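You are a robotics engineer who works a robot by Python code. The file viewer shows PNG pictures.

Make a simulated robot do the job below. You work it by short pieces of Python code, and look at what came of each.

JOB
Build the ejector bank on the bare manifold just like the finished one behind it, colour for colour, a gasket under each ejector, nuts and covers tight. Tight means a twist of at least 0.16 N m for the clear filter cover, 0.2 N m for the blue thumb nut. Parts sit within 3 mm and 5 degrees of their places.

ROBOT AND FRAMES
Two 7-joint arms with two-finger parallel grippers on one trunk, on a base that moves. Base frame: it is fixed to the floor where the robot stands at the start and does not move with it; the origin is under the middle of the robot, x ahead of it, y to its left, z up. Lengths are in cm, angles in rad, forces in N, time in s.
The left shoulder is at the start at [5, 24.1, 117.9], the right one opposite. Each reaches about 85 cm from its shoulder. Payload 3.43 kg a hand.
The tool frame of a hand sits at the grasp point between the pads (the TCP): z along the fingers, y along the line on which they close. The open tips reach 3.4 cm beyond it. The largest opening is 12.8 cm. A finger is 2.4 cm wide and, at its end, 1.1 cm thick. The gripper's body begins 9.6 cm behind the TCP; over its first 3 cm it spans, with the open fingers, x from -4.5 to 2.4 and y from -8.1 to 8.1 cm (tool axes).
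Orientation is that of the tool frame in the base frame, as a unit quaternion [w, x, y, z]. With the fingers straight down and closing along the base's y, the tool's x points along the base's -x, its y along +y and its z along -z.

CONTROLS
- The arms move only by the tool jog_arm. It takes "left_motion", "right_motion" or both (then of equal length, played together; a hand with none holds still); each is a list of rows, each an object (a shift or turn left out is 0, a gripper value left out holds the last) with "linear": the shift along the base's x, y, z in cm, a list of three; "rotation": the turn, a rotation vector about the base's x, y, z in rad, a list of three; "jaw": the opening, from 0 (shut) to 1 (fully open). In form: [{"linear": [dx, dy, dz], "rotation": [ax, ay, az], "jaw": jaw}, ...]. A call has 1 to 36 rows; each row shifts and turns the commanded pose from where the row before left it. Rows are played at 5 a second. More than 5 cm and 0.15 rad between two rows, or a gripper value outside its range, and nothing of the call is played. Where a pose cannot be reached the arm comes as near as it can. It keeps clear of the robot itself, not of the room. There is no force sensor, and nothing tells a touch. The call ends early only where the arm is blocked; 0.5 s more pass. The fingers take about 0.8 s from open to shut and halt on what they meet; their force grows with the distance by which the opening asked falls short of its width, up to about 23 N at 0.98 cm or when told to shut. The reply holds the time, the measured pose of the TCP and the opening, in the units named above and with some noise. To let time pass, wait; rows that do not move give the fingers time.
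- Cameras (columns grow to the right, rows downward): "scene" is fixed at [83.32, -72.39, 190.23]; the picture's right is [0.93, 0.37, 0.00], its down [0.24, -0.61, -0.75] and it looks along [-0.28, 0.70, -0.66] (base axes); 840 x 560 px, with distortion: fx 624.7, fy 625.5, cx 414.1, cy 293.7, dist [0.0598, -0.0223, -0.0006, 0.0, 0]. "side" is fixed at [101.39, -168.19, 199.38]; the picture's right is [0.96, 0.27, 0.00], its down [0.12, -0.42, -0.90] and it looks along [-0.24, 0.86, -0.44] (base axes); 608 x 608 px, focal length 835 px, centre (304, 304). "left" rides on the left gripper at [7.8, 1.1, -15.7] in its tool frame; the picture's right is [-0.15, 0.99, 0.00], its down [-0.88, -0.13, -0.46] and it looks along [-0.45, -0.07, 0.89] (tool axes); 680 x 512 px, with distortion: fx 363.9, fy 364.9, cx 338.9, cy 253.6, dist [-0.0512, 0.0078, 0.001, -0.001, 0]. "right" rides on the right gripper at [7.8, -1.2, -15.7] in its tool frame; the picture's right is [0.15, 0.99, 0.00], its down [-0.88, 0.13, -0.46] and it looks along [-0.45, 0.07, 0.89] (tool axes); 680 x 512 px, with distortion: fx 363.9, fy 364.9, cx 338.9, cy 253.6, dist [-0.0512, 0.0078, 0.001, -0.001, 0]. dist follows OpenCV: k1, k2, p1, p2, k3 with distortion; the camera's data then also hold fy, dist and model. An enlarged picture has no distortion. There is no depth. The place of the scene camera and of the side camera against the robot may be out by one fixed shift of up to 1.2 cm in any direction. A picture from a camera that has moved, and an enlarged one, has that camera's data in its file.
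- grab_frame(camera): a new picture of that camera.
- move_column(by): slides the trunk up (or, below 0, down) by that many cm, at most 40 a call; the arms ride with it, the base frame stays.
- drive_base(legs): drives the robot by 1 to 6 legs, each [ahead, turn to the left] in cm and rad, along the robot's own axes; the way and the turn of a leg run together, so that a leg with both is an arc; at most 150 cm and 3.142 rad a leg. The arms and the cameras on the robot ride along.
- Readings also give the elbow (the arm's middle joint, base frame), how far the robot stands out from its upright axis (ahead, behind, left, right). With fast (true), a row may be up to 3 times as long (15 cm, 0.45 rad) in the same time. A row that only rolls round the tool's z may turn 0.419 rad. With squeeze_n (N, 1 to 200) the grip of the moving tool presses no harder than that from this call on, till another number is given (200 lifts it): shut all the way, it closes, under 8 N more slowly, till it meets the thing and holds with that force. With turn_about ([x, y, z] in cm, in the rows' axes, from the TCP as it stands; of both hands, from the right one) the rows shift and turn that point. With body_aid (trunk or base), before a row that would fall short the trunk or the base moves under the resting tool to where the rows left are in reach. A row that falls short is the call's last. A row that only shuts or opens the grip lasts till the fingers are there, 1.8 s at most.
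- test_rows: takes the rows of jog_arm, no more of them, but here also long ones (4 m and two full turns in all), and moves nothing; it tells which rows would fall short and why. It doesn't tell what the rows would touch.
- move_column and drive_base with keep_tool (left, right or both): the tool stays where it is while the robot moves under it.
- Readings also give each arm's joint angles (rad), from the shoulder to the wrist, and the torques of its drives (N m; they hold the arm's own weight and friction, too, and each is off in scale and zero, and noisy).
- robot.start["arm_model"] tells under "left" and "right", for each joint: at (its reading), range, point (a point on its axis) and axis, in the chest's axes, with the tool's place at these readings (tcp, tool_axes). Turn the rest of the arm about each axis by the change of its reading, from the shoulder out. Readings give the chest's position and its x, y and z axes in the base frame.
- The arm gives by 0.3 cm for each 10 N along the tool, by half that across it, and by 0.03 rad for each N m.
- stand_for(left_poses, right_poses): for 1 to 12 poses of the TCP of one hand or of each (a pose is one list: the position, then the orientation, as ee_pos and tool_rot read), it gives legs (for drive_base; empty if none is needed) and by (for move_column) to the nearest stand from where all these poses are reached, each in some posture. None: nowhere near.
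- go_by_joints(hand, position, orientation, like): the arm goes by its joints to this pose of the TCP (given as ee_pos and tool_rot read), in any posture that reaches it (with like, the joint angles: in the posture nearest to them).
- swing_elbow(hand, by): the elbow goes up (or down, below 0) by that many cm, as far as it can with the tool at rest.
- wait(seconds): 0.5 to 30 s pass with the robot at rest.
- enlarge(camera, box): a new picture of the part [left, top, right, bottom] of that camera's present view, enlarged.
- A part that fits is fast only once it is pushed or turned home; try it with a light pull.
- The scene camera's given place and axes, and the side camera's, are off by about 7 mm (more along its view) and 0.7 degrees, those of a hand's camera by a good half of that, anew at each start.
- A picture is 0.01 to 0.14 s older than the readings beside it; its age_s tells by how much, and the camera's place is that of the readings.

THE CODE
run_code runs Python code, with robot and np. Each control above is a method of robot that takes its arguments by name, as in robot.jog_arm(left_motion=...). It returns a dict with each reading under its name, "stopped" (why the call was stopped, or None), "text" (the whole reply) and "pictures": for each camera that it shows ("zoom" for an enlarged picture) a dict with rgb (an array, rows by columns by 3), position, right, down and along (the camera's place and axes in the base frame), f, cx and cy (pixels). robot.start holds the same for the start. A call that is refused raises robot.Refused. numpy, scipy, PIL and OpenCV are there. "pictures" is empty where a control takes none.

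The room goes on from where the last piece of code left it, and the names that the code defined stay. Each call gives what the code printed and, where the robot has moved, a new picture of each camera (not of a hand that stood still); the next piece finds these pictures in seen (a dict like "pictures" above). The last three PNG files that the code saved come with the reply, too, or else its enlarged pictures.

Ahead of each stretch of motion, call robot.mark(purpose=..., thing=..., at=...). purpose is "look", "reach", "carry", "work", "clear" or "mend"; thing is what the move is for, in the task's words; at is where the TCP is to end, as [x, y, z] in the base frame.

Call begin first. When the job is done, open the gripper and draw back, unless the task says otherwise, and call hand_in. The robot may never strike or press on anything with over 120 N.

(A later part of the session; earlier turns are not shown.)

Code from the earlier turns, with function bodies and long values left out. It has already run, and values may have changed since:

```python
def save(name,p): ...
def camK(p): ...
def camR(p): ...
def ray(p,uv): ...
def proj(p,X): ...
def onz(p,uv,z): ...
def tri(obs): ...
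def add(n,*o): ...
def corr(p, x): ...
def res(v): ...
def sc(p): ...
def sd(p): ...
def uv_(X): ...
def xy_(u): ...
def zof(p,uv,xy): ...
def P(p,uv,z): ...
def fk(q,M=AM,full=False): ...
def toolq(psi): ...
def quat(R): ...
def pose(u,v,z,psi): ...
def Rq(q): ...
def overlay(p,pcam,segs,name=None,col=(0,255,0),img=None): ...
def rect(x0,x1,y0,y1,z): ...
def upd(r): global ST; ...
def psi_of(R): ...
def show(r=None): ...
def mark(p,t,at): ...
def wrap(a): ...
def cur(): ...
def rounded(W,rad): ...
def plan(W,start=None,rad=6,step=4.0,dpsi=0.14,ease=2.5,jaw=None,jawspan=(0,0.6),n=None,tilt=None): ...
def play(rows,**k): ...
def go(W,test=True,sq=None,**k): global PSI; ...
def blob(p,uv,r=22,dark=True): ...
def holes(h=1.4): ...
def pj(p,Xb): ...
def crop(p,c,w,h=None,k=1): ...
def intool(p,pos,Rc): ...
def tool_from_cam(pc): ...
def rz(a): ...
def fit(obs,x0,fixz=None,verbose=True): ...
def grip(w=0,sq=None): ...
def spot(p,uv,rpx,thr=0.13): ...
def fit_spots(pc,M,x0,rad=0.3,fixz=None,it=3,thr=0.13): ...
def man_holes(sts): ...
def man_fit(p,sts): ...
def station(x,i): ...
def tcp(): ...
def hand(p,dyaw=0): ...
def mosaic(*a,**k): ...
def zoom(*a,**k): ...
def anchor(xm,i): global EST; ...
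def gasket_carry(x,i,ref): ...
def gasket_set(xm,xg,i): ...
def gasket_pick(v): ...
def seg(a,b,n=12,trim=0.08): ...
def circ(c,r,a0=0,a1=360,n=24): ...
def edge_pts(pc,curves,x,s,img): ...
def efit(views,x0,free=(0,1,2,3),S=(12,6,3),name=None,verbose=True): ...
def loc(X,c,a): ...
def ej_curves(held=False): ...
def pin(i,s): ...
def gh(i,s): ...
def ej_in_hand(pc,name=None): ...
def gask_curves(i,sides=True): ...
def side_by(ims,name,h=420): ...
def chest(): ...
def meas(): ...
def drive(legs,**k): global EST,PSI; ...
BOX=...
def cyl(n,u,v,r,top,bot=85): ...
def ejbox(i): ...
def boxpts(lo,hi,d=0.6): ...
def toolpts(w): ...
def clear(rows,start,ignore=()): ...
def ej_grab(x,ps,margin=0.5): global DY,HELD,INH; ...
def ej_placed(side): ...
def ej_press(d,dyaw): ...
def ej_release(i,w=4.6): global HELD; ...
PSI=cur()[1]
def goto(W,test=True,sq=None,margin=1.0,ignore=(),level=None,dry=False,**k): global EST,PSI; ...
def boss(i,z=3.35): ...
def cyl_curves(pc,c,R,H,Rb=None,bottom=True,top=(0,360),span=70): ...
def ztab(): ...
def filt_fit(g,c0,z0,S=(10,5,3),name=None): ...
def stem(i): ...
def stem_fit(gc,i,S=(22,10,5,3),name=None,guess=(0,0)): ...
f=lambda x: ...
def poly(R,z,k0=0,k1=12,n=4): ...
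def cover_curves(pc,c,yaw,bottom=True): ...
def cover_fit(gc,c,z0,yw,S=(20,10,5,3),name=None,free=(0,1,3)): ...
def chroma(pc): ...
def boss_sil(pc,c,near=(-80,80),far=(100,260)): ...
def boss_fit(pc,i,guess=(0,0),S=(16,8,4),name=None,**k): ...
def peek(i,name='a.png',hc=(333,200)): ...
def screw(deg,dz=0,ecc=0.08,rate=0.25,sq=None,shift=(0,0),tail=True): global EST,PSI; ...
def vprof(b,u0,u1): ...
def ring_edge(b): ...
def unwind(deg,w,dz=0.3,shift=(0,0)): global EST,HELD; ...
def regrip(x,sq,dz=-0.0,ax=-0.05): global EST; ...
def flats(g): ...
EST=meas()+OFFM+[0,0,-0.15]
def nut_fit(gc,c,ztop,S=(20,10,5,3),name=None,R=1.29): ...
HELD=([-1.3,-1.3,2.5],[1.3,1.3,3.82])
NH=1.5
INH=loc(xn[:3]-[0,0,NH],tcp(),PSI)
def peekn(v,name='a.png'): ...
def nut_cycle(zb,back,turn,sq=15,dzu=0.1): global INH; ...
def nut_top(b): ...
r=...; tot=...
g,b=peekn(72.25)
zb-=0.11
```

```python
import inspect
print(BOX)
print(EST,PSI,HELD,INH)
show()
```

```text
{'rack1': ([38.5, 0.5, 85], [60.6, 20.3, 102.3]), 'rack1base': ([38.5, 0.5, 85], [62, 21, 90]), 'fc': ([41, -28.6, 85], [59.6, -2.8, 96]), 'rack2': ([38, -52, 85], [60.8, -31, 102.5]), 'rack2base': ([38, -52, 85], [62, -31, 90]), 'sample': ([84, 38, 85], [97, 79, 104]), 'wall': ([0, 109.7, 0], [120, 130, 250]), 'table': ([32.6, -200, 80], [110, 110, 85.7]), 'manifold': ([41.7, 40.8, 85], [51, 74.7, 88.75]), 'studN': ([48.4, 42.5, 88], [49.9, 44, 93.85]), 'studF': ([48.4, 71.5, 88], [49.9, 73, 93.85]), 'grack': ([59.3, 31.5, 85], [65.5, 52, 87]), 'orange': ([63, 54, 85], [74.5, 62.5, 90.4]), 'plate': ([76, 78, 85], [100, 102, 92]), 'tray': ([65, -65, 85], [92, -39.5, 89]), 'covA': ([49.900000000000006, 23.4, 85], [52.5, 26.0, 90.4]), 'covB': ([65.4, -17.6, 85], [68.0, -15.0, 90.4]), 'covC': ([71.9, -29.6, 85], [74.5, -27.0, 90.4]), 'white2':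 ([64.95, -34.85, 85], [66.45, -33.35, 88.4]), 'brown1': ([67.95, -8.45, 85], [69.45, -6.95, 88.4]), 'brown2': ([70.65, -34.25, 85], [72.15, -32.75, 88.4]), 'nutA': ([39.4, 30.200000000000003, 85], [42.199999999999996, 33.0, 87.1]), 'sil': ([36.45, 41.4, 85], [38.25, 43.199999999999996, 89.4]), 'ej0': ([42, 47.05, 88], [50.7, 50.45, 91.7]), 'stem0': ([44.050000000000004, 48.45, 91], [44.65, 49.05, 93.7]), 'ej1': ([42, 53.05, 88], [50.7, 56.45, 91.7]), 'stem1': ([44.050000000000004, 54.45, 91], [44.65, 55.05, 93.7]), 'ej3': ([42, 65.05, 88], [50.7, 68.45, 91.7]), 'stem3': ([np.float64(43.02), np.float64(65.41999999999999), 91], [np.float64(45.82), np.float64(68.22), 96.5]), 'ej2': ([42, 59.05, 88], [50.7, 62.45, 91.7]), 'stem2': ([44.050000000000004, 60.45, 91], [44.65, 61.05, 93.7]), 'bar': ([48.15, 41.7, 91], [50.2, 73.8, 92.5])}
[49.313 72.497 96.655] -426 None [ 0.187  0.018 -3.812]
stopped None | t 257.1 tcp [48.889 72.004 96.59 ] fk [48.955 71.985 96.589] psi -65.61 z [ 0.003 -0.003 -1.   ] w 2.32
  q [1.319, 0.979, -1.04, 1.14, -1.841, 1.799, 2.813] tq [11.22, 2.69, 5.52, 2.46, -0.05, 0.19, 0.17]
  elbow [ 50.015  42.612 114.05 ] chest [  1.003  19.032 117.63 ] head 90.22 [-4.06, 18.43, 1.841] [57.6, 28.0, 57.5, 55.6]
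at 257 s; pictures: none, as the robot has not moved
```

```python
mark('work','blue thumb nut on the far stud',[49.15,72.25,96.5])
nut_cycle(92.71,260,0,sq=20)
r=screw(110,dz=-0.04,ecc=0.03,rate=0.25)
g,b=peekn(72.25)
```

```text
stopped None | t 258.3 tcp [48.968 72.066 96.62 ] fk [49.014 72.073 96.706] psi -65.61 z [ 0.003 -0.003 -1.   ] w 3.46
  q [1.323, 0.976, -1.04, 1.133, -1.843, 1.801, 2.81] tq [11.95, 2.26, 5.33, 2.54, 0.04, 0.11, 0.16]
  elbow [ 49.766  43.105 114.12 ] chest [  1.003  19.032 117.63 ] head 90.23 [-4.06, 18.43, 1.841] [57.7, 28.0, 57.5, 55.5]
stopped None | t 261.4 tcp [49.102 71.988 96.6  ] fk [49.102 71.882 96.705] psi -165.87 z [-0.    -0.002 -1.   ] w 3.46
  q [1.412, 1.007, -1.204, 1.138, -1.747, 1.745, -1.716] tq [11.15, 1.7, 5.75, 2.41, 0.07, 0.04, 0.21]
  elbow [ 50.472  42.384 115.5  ] chest [  1.     19.023 117.63 ] head 90.23 [-4.06, 18.43, 1.841] [59.6, 28.0, 57.5, 55.8]
  PSI -166 lag 0.13 est-meas [0.321 0.508 0.102] z 96.65 tq7 0.21
efit [49.343 72.568 94.312] yaw 0.00 n 56 med 1.61 in 0.43
  nut rel [ 0.048 -0.14  -3.943]
stopped None | t 262.7 tcp [49.21  72.156 96.39 ] fk [49.169 71.957 96.376] psi -165.87 z [ 0.002 -0.004 -1.   ] w 2.43
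  q [1.408, 1.0, -1.206, 1.126, -1.751, 1.742, -1.719] tq [12.32, 1.04, 6.16, 2.0, -0.05, -0.69, 0.12]
  elbow [ 50.165  42.364 115.63 ] chest [  1.005  19.001 117.63 ] head 90.22 [-4.06, 18.43, 1.841] [59.7, 28.0, 57.5, 55.7]
stopped None | t 264.9 tcp [49.146 71.883 96.39 ] fk [49.065 71.964 96.332] psi 84.46 z [-0.005 -0.006 -1.   ] w 2.39
  q [1.395, 1.0, -1.18, 1.133, -1.758, 1.752, 0.199] tq [10.92, 0.84, 6.02, 2.42, 0.25, -0.83, 0.23]
  elbow [ 50.353  42.634 114.87 ] chest [  1.083  19.062 117.44 ] head 90.23 [-4.06, 18.43, 1.841] [62.8, 28.0, 57.4, 55.7]
  PSI -276 lag 0.46 est-meas [0.157 0.595 0.211] z 96.36 tq7 0.23
at 265 s; pictures: scene, right, side, a.png
```

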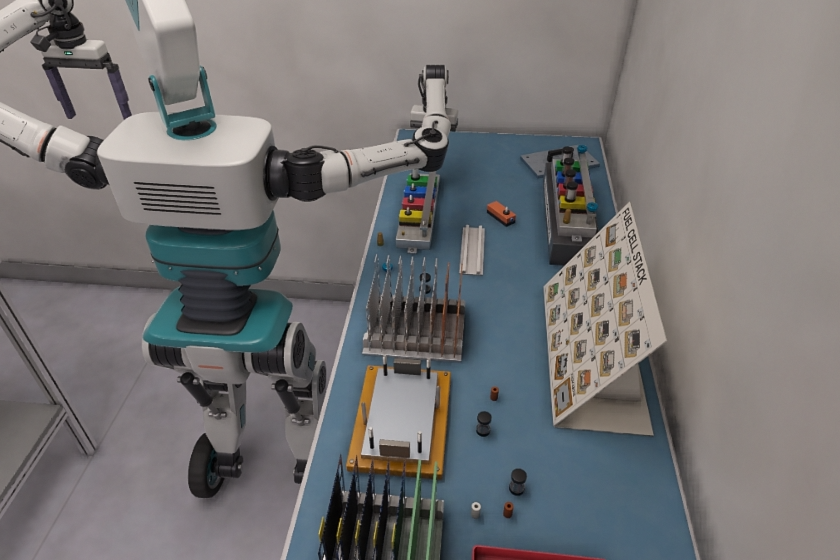

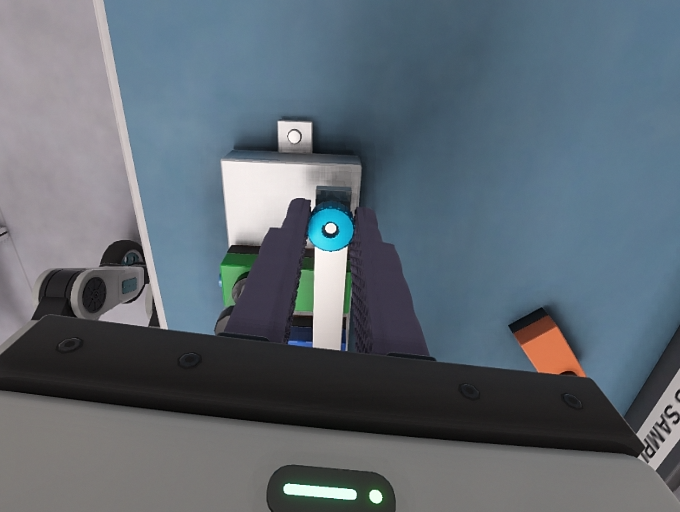

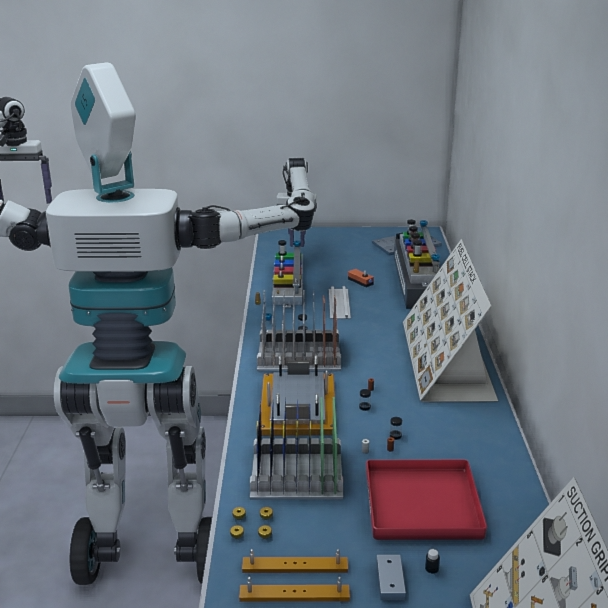

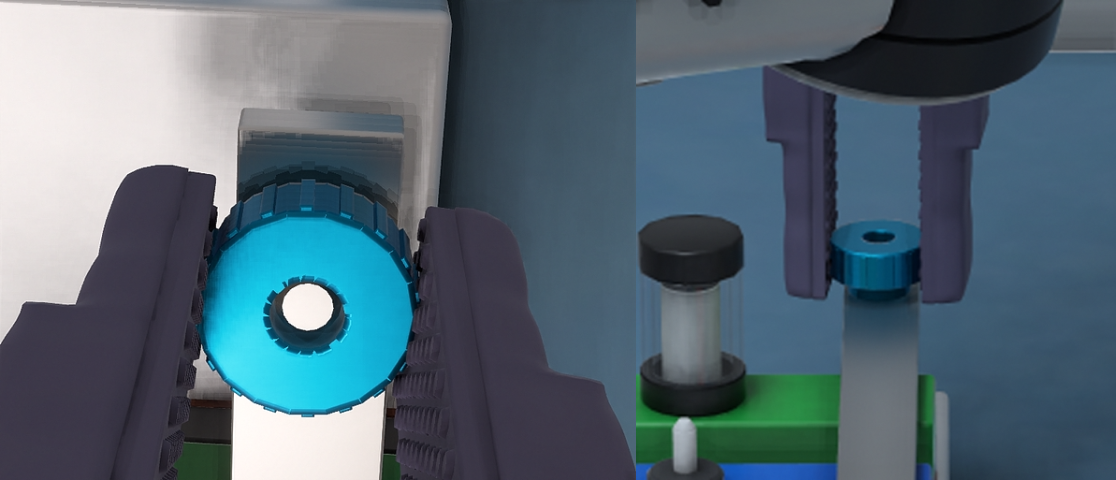

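```python
r=screw(80,dz=-0.02,ecc=0.03,rate=0.25)
g,b=peekn(72.25)
```

```text
stopped None | t 266.6 tcp [48.997 71.985 96.33 ] fk [48.911 72.03  96.268] psi 4.50 z [-0.002 -0.002 -1.   ] w 2.39
  q [1.354, 0.991, -1.11, 1.14, -1.796, 1.773, 1.593] tq [11.77, 3.3, 5.94, 1.64, -0.45, -0.18, 0.21]
  elbow [ 49.65   42.566 114.14 ] chest [  1.075  19.106 117.44 ] head 90.23 [-4.06, 18.43, 1.841] [59.4, 28.0, 57.4, 58.1]
  PSI -356 lag 0.5 est-meas [0.281 0.539 0.254] z 96.3 tq7 0.21
at 267 s; pictures: scene, right, side, a.png
```

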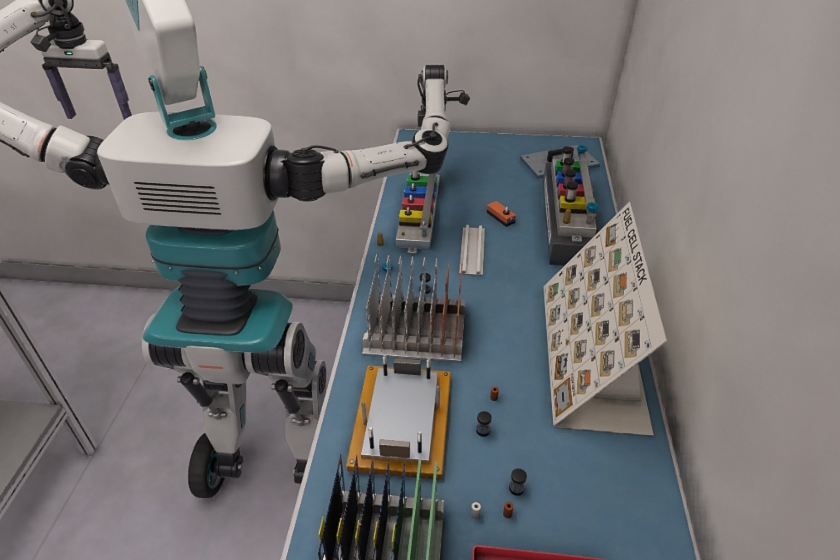

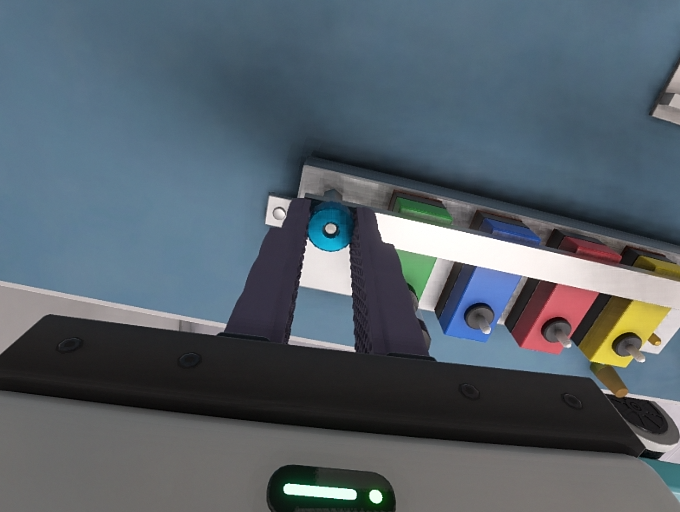

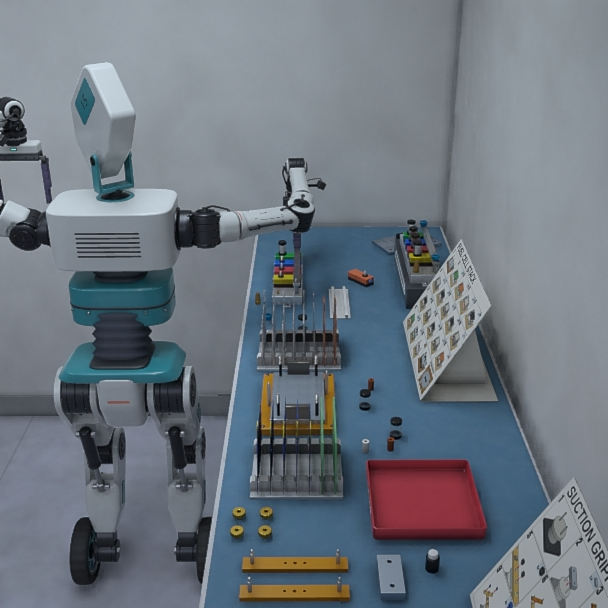

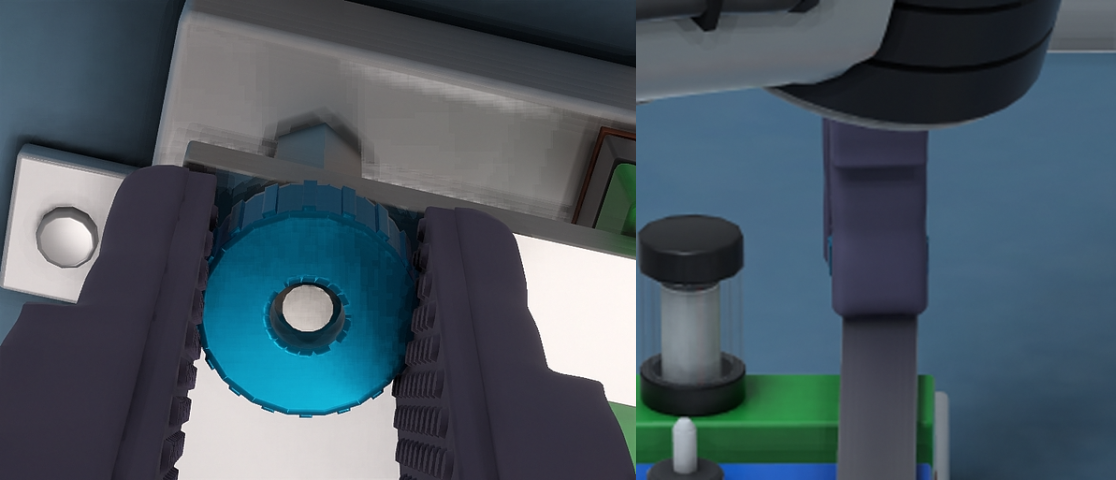

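```python
r=screw(72,dz=0,ecc=0.03,rate=0.25)
g,b=peekn(72.25)
```

```text
stopped None | t 268.3 tcp [49.03  72.028 96.32 ] fk [48.956 72.066 96.387] psi -67.91 z [ 0.001  0.001 -1.   ] w 2.38
  q [1.316, 0.981, -1.037, 1.14, -1.838, 1.794, 2.85] tq [11.7, 4.9, 6.04, 2.38, -0.42, 0.36, 0.25]
  elbow [ 49.878  42.794 113.87 ] chest [  1.001  19.064 117.49 ] head 90.23 [-4.06, 18.43, 1.841] [57.6, 28.0, 57.4, 55.6]
  PSI -428 lag 0.09 est-meas [0.261 0.529 0.199] z 96.35 tq7 0.25
at 268 s; pictures: scene, right, side, a.png
```

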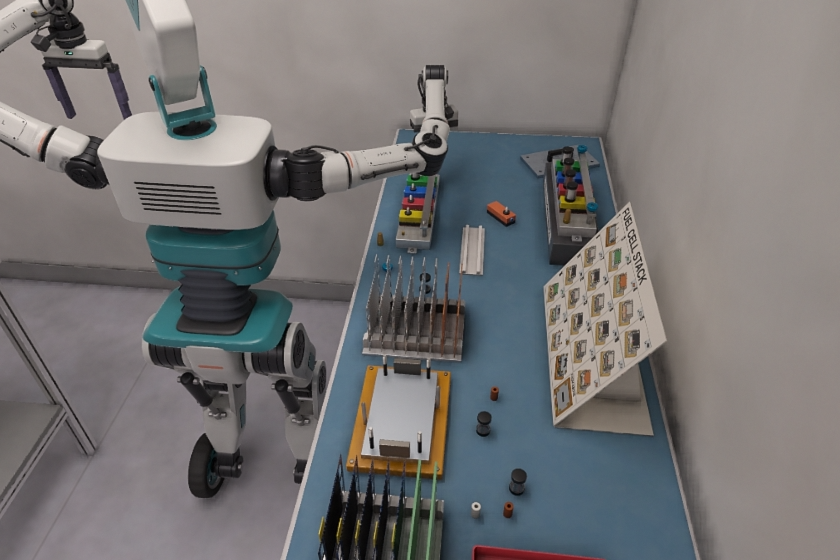

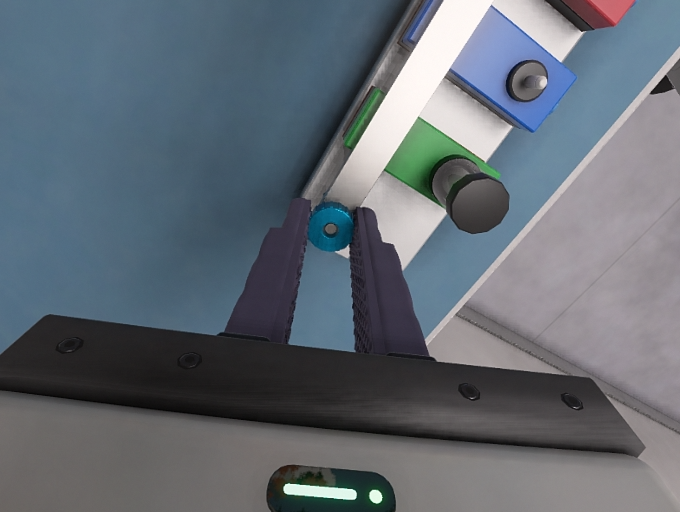

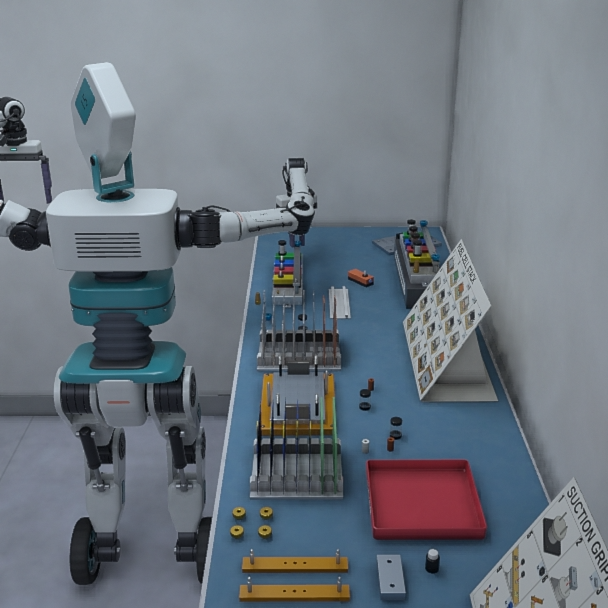

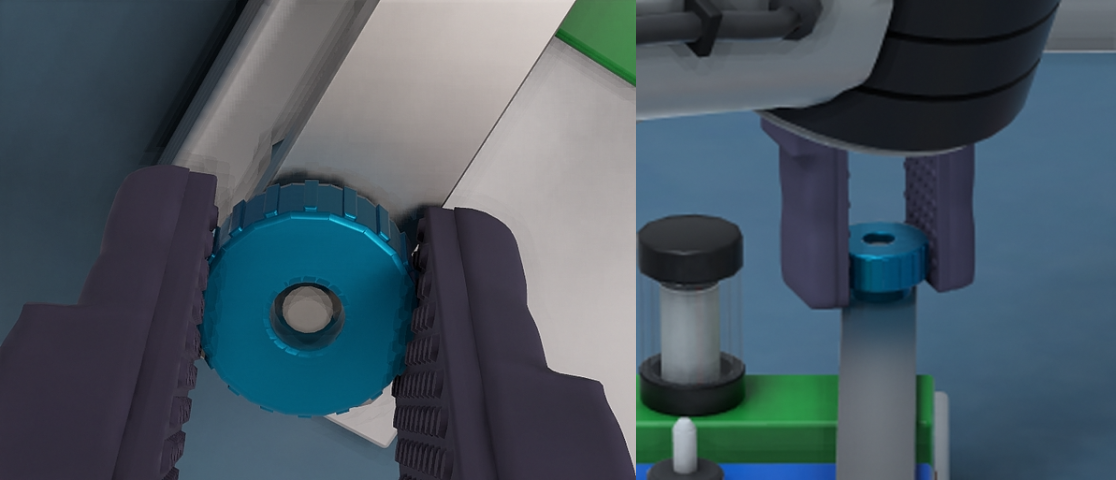

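```python
nut_cycle(92.6,300,0,sq=20,dzu=0.2)
g0=zoom((333,215),5)
r=screw(120,dz=0.0,ecc=0.03,rate=0.25)
g,b=peekn(72.25); side_by([g0,g,b],'a.png',480)
```

```text
stopped None | t 269.1 tcp [49.012 72.116 96.56 ] fk [49.015 72.064 96.703] psi -67.66 z [ 0.006  0.    -1.   ] w 3.46
  q [1.323, 0.979, -1.038, 1.141, -1.845, 1.801, 2.85] tq [11.79, 2.45, 5.32, 2.68, 0.08, 0.03, 0.13]
  elbow [ 49.734  42.606 113.76 ] chest [  1.003  19.032 117.49 ] head 90.22 [-4.05, 18.43, 1.841] [57.6, 28.0, 57.4, 55.6]
stopped None | t 272.5 tcp [49.057 72.052 96.51 ] fk [49.05  71.943 96.603] psi -127.37 z [-0.001 -0.003 -1.   ] w 3.46
  q [1.424, 1.005, -1.222, 1.133, -1.738, 1.742, -2.386] tq [11.14, 2.09, 5.82, 2.51, 0.12, 0.03, 0.16]
  elbow [ 50.138  42.185 115.48 ] chest [  1.003  19.032 117.49 ] head 90.23 [-4.06, 18.43, 1.841] [58.6, 28.0, 57.4, 55.7]
  PSI -128 lag 0.63 est-meas [0.28  0.568 0.196] z 96.56 tq7 0.16
efit [49.297 72.666 94.296] yaw 0.00 n 56 med 1.28 in 0.48
  nut rel [-0.057 -0.091 -3.956]
stopped None | t 273.7 tcp [49.026 72.205 96.45 ] fk [49.028 72.048 96.495] psi -127.46 z [-0.002 -0.001 -1.   ] w 2.49
  q [1.422, 1.002, -1.222, 1.129, -1.74, 1.738, -2.386] tq [10.15, 1.94, 4.88, 2.11, 0.07, 0.09, 0.15]
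  elbow [ 50.309  42.283 115.44 ] chest [  0.988  19.016 117.49 ] head 90.23 [-4.06, 18.43, 1.841] [58.7, 28.0, 57.4, 55.7]
stopped None | t 276.1 tcp [49.113 71.954 96.4  ] fk [49.014 71.937 96.468] psi 112.24 z [-0.004 -0.002 -1.   ] w 2.49
  q [1.381, 1.0, -1.159, 1.134, -1.768, 1.754, -0.29] tq [11.7, 1.15, 6.3, 2.42, 0.16, -0.67, 0.25]
  elbow [ 50.151  42.502 114.88 ] chest [  0.962  19.033 117.68 ] head 90.23 [-4.06, 18.43, 1.841] [61.8, 28.0, 57.5, 55.8]
  PSI -248 lag 0.24 est-meas [0.195 0.63  0.162] z 96.43 tq7 0.25
at 276 s; pictures: scene, right, side, a.png
```

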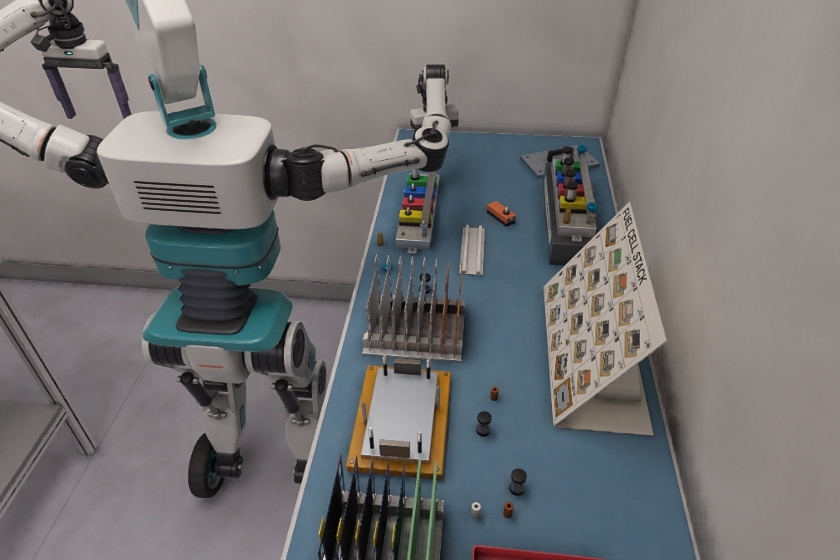

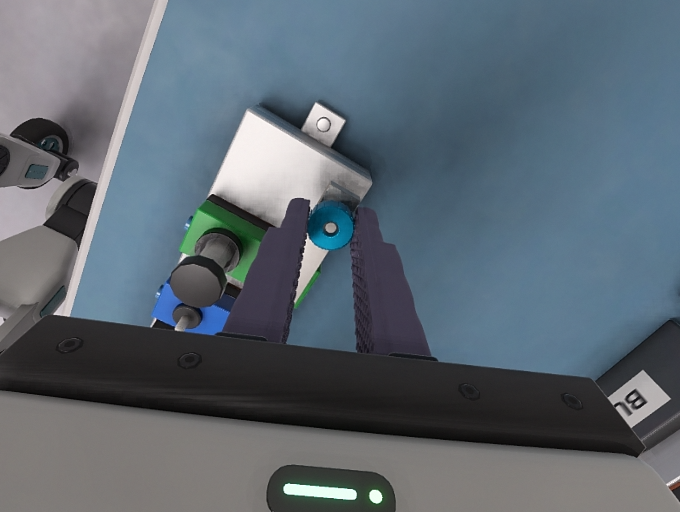

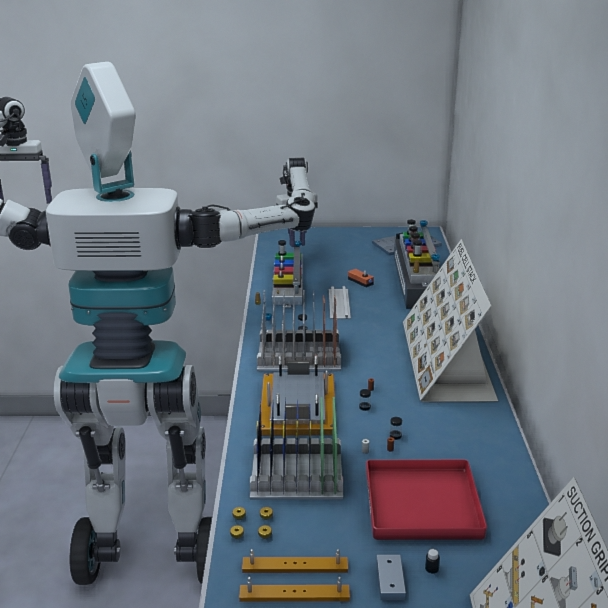

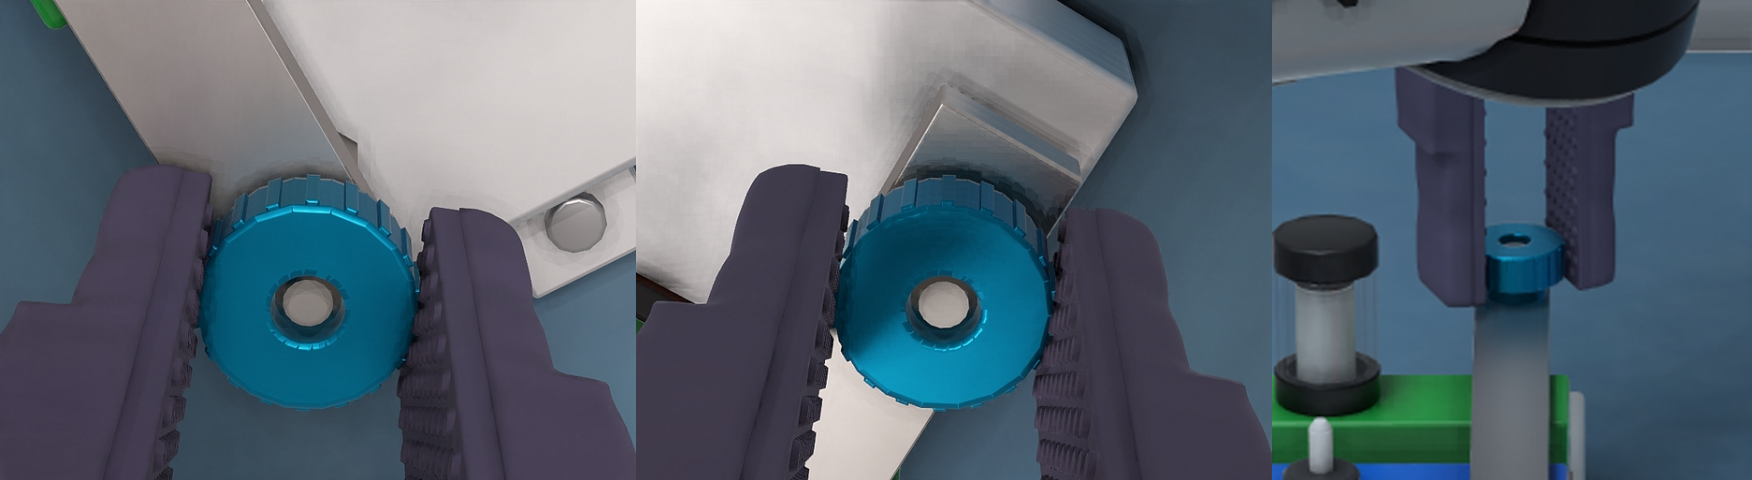

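```python
r=screw(100,dz=0.0,ecc=0.03,rate=0.25)
g,b=peekn(72.25); side_by([g0,g,b],'a.png',480)
```

```text
stopped None | t 278.0 tcp [48.981 71.886 96.42 ] fk [48.854 71.996 96.46 ] psi 12.57 z [-0.002  0.002 -1.   ] w 2.49
  q [1.332, 0.984, -1.07, 1.134, -1.817, 1.784, 1.449] tq [12.05, 2.29, 6.48, 2.36, -0.34, -0.84, 0.24]
  elbow [ 50.029  42.815 114.17 ] chest [  0.937  19.019 117.67 ] head 90.23 [-4.06, 18.43, 1.841] [59.6, 28.0, 57.5, 57.9]
  PSI -348 lag 0.57 est-meas [0.3   0.656 0.156] z 96.44 tq7 0.24
at 278 s; pictures: scene, right, side, a.png
```

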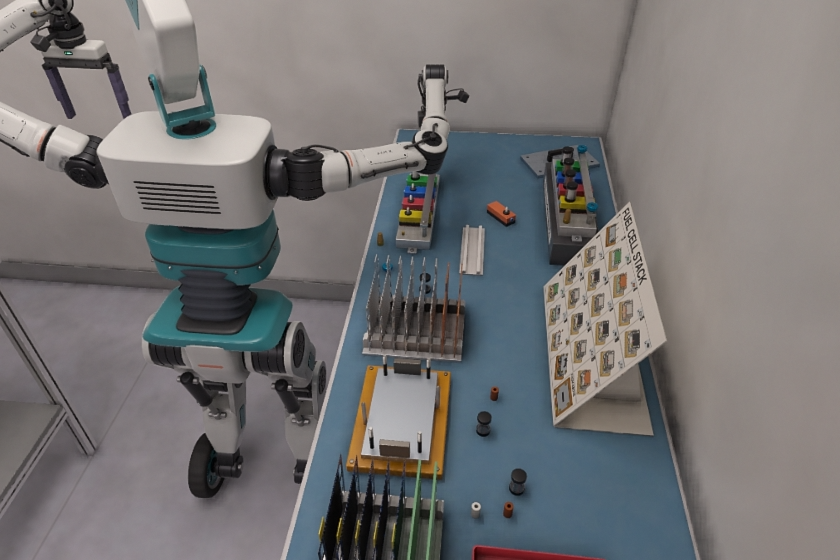

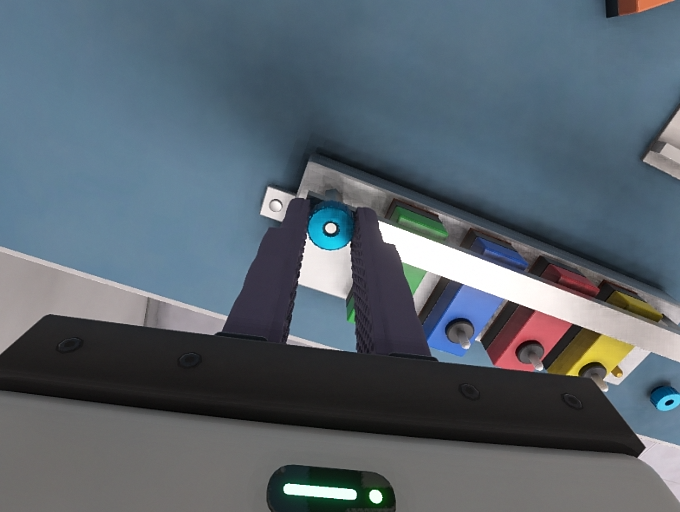

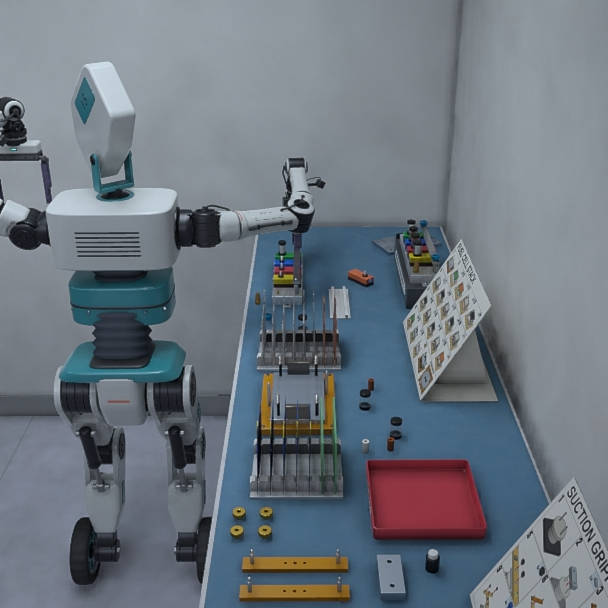

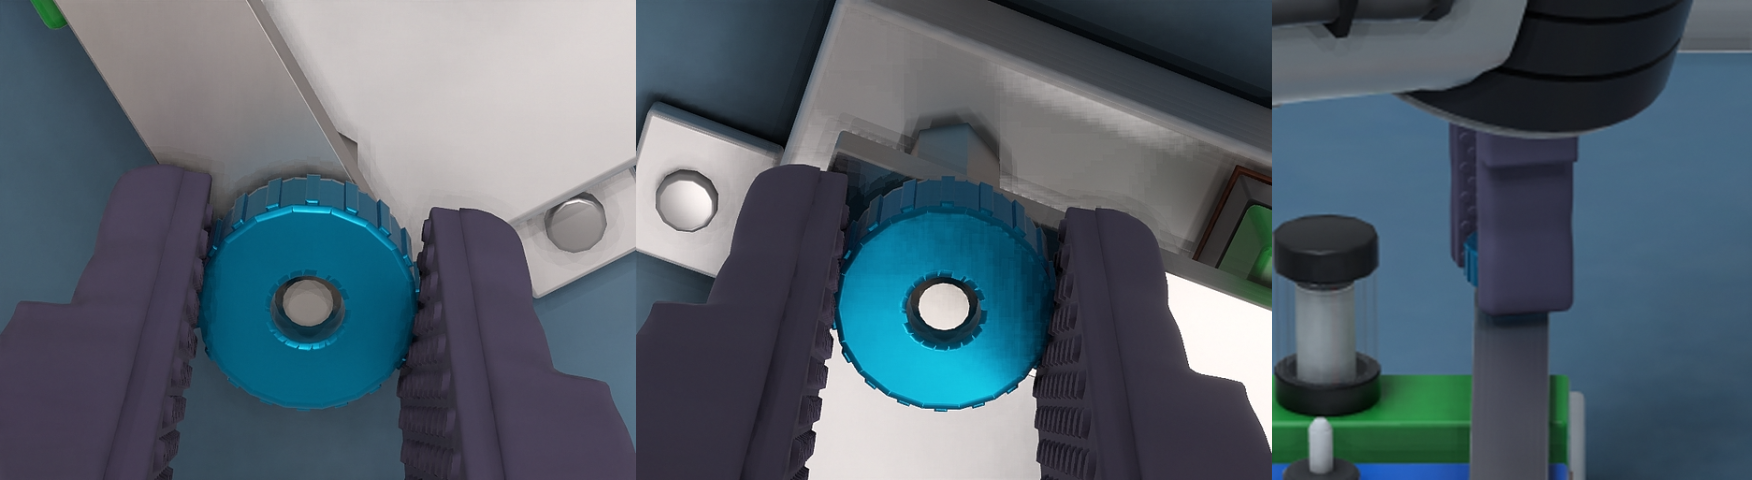

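```python
r=screw(82,dz=0.0,ecc=0.03,rate=0.25)
g,b=peekn(72.25); side_by([g0,g,b],'a.png',480)
```

```text
stopped None | t 279.9 tcp [48.925 72.14  96.31 ] fk [48.925 72.017 96.391] psi -69.45 z [ 0.004 -0.001 -1.   ] w 2.51
  q [1.316, 0.976, -1.037, 1.136, -1.845, 1.798, 2.876] tq [11.42, 2.94, 5.19, 2.9, -0.02, 0.06, 0.38]
  elbow [ 49.666  42.966 113.94 ] chest [  0.961  18.992 117.54 ] head 90.23 [-4.06, 18.43, 1.841] [57.6, 28.0, 57.4, 55.5]
  PSI -430 lag 0.55 est-meas [0.312 0.553 0.246] z 96.35 tq7 0.38
at 280 s; pictures: scene, right, side, a.png
```

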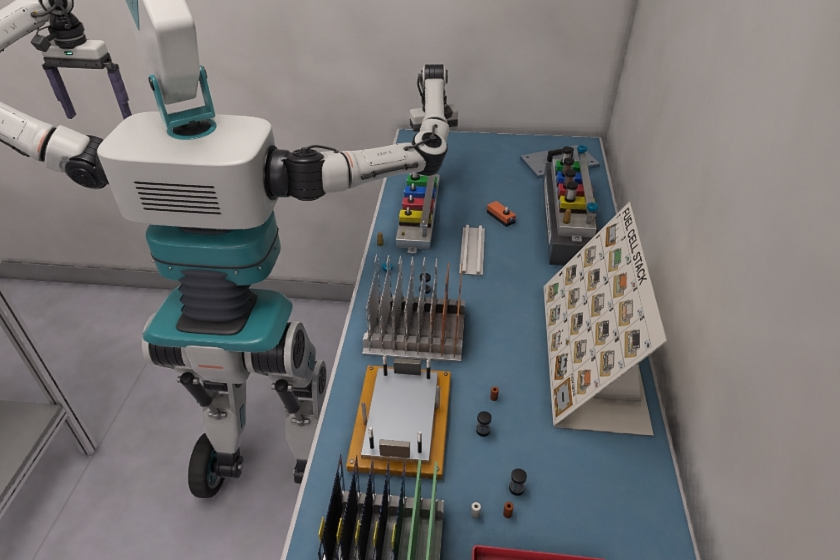

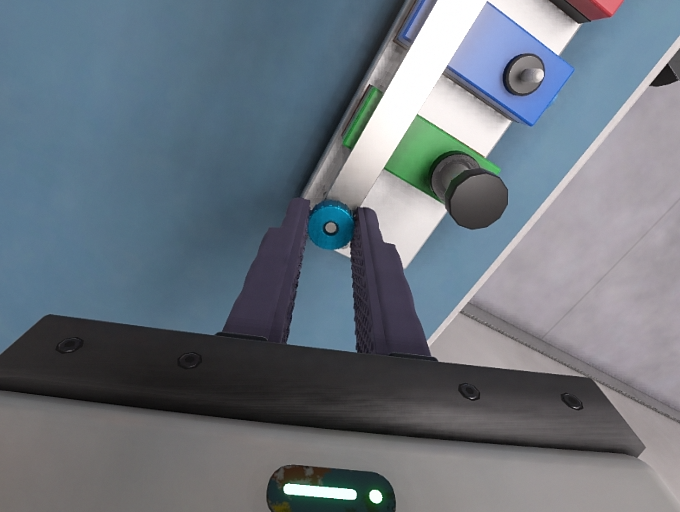

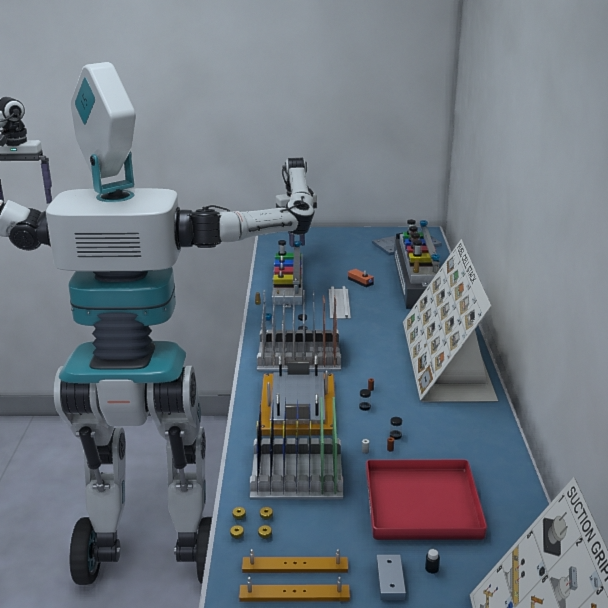

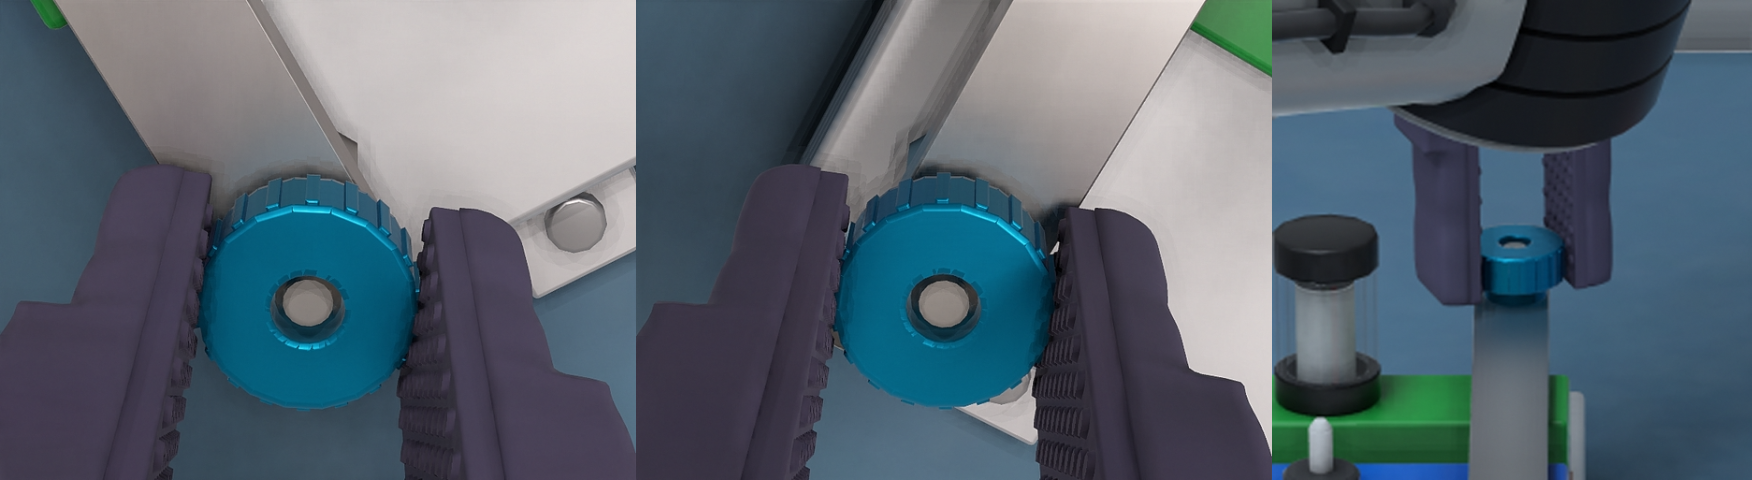

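```python
nut_cycle(92.5,80,0,sq=20,dzu=0.1)
g0=zoom((333,215),5)
r=screw(30,dz=0.0,ecc=0.03,rate=0.12)
g,b=peekn(72.25); side_by([g0,g,b],'a.png',480)
```

```text
stopped None | t 281.1 tcp [49.038 72.171 96.48 ] fk [48.964 72.068 96.54 ] psi -69.86 z [ 0.004  0.002 -1.   ] w 3.51
  q [1.318, 0.976, -1.035, 1.136, -1.847, 1.799, 2.885] tq [11.49, 2.52, 5.37, 2.54, 0.05, 0.04, 0.14]
  elbow [ 49.666  42.966 113.94 ] chest [  0.961  18.992 117.54 ] head 90.23 [-4.06, 18.43, 1.841] [57.6, 28.0, 57.4, 55.5]
stopped None | t 282.5 tcp [48.96  72.151 96.6  ] fk [48.883 71.985 96.596] psi 10.46 z [ 0.     0.002 -1.   ] w 3.51
  q [1.351, 0.99, -1.096, 1.141, -1.806, 1.778, 1.491] tq [11.99, 2.58, 5.52, 2.34, 0.05, -0.02, 0.14]
  elbow [ 49.99   42.557 114.43 ] chest [  0.961  18.992 117.54 ] head 90.23 [-4.06, 18.43, 1.841] [59.6, 28.0, 57.4, 57.9]
  PSI -350 lag 0.46 est-meas [0.264 0.474 0.098] z 96.6 tq7 0.14
efit [49.151 72.513 94.098] yaw 0.00 n 56 med 1.38 in 0.43
  nut rel [-0.039 -0.023 -4.098]
stopped None | t 283.7 tcp [48.838 72.008 96.16 ] fk [48.849 71.896 96.125] psi 10.46 z [ 0.     0.002 -1.   ] w 2.49
  q [1.34, 0.993, -1.096, 1.147, -1.805, 1.77, 1.492] tq [11.42, 2.3, 5.27, 2.14, 0.0, 0.19, 0.11]
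  elbow [ 50.206  42.55  114.33 ] chest [  0.963  19.002 117.54 ] head 90.23 [-4.06, 18.43, 1.841] [59.5, 28.0, 57.4, 57.9]
stopped None | t 285.4 tcp [48.87  72.051 96.19 ] fk [48.953 71.924 96.212] psi -19.32 z [ 0.002 -0.001 -1.   ] w 2.33
  q [1.328, 0.986, -1.068, 1.143, -1.824, 1.784, 2.009] tq [12.9, 1.83, 6.04, 2.74, 0.44, 0.16, 0.41]
  elbow [ 49.674  42.27  114.29 ] chest [  1.01  19.02 117.54] head 90.22 [-4.05, 18.43, 1.841] [59.7, 28.0, 57.4, 57.9]
  PSI -380 lag 0.68 est-meas [0.29  0.55  0.197] z 96.2 tq7 0.41
at 285 s; pictures: scene, right, side, a.png
```

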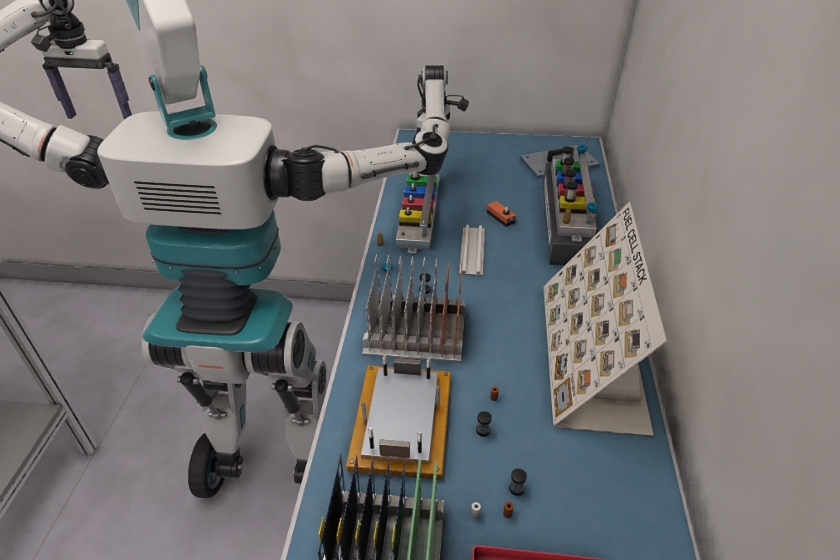

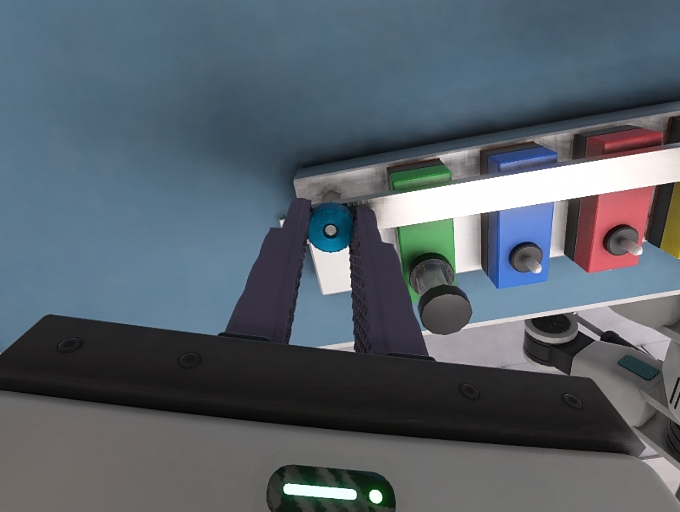

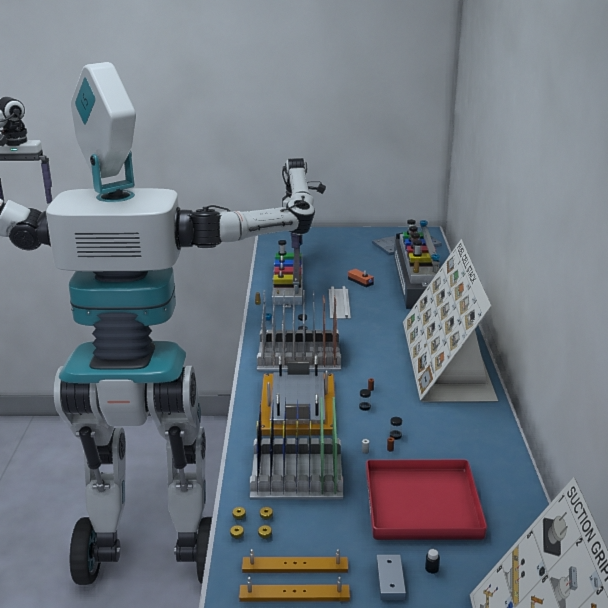

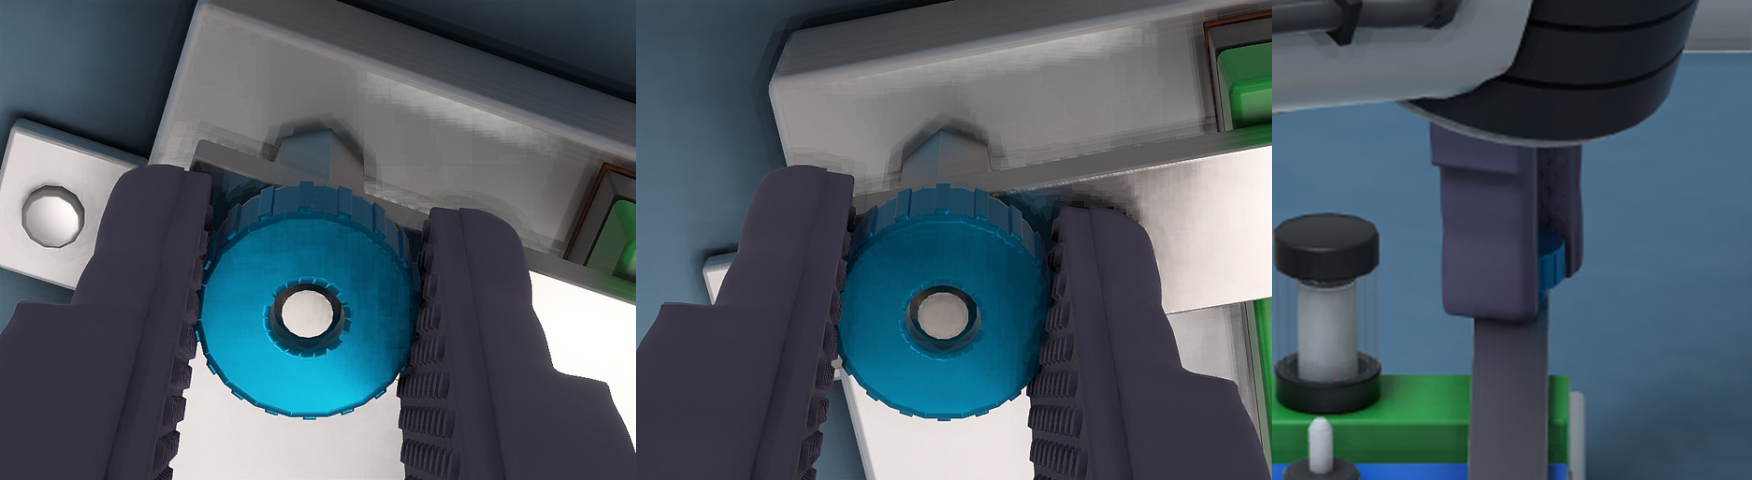

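```python
r=screw(28,dz=0.0,ecc=0.03,rate=0.12,sq=200)
g1,b=peekn(72.25); side_by([g,g1,b],'a.png',480)
```

```text
stopped None | t 287.5 tcp [48.983 72.01  96.24 ] fk [48.934 71.899 96.171] psi -47.35 z [ 0.009 -0.005 -1.   ] w 2.48
  q [1.314, 0.977, -1.042, 1.14, -1.845, 1.798, 2.494] tq [14.39, 1.89, 6.85, 3.18, 0.16, -0.4, 0.41]
  elbow [ 49.912  42.806 114.09 ] chest [  0.995  19.003 117.54 ] head 90.22 [-4.06, 18.43, 1.841] [59.0, 28.0, 57.4, 56.5]
  PSI -408 lag 0.65 est-meas [0.251 0.594 0.192] z 96.21 tq7 0.41
at 288 s; pictures: scene, right, side, a.png
```

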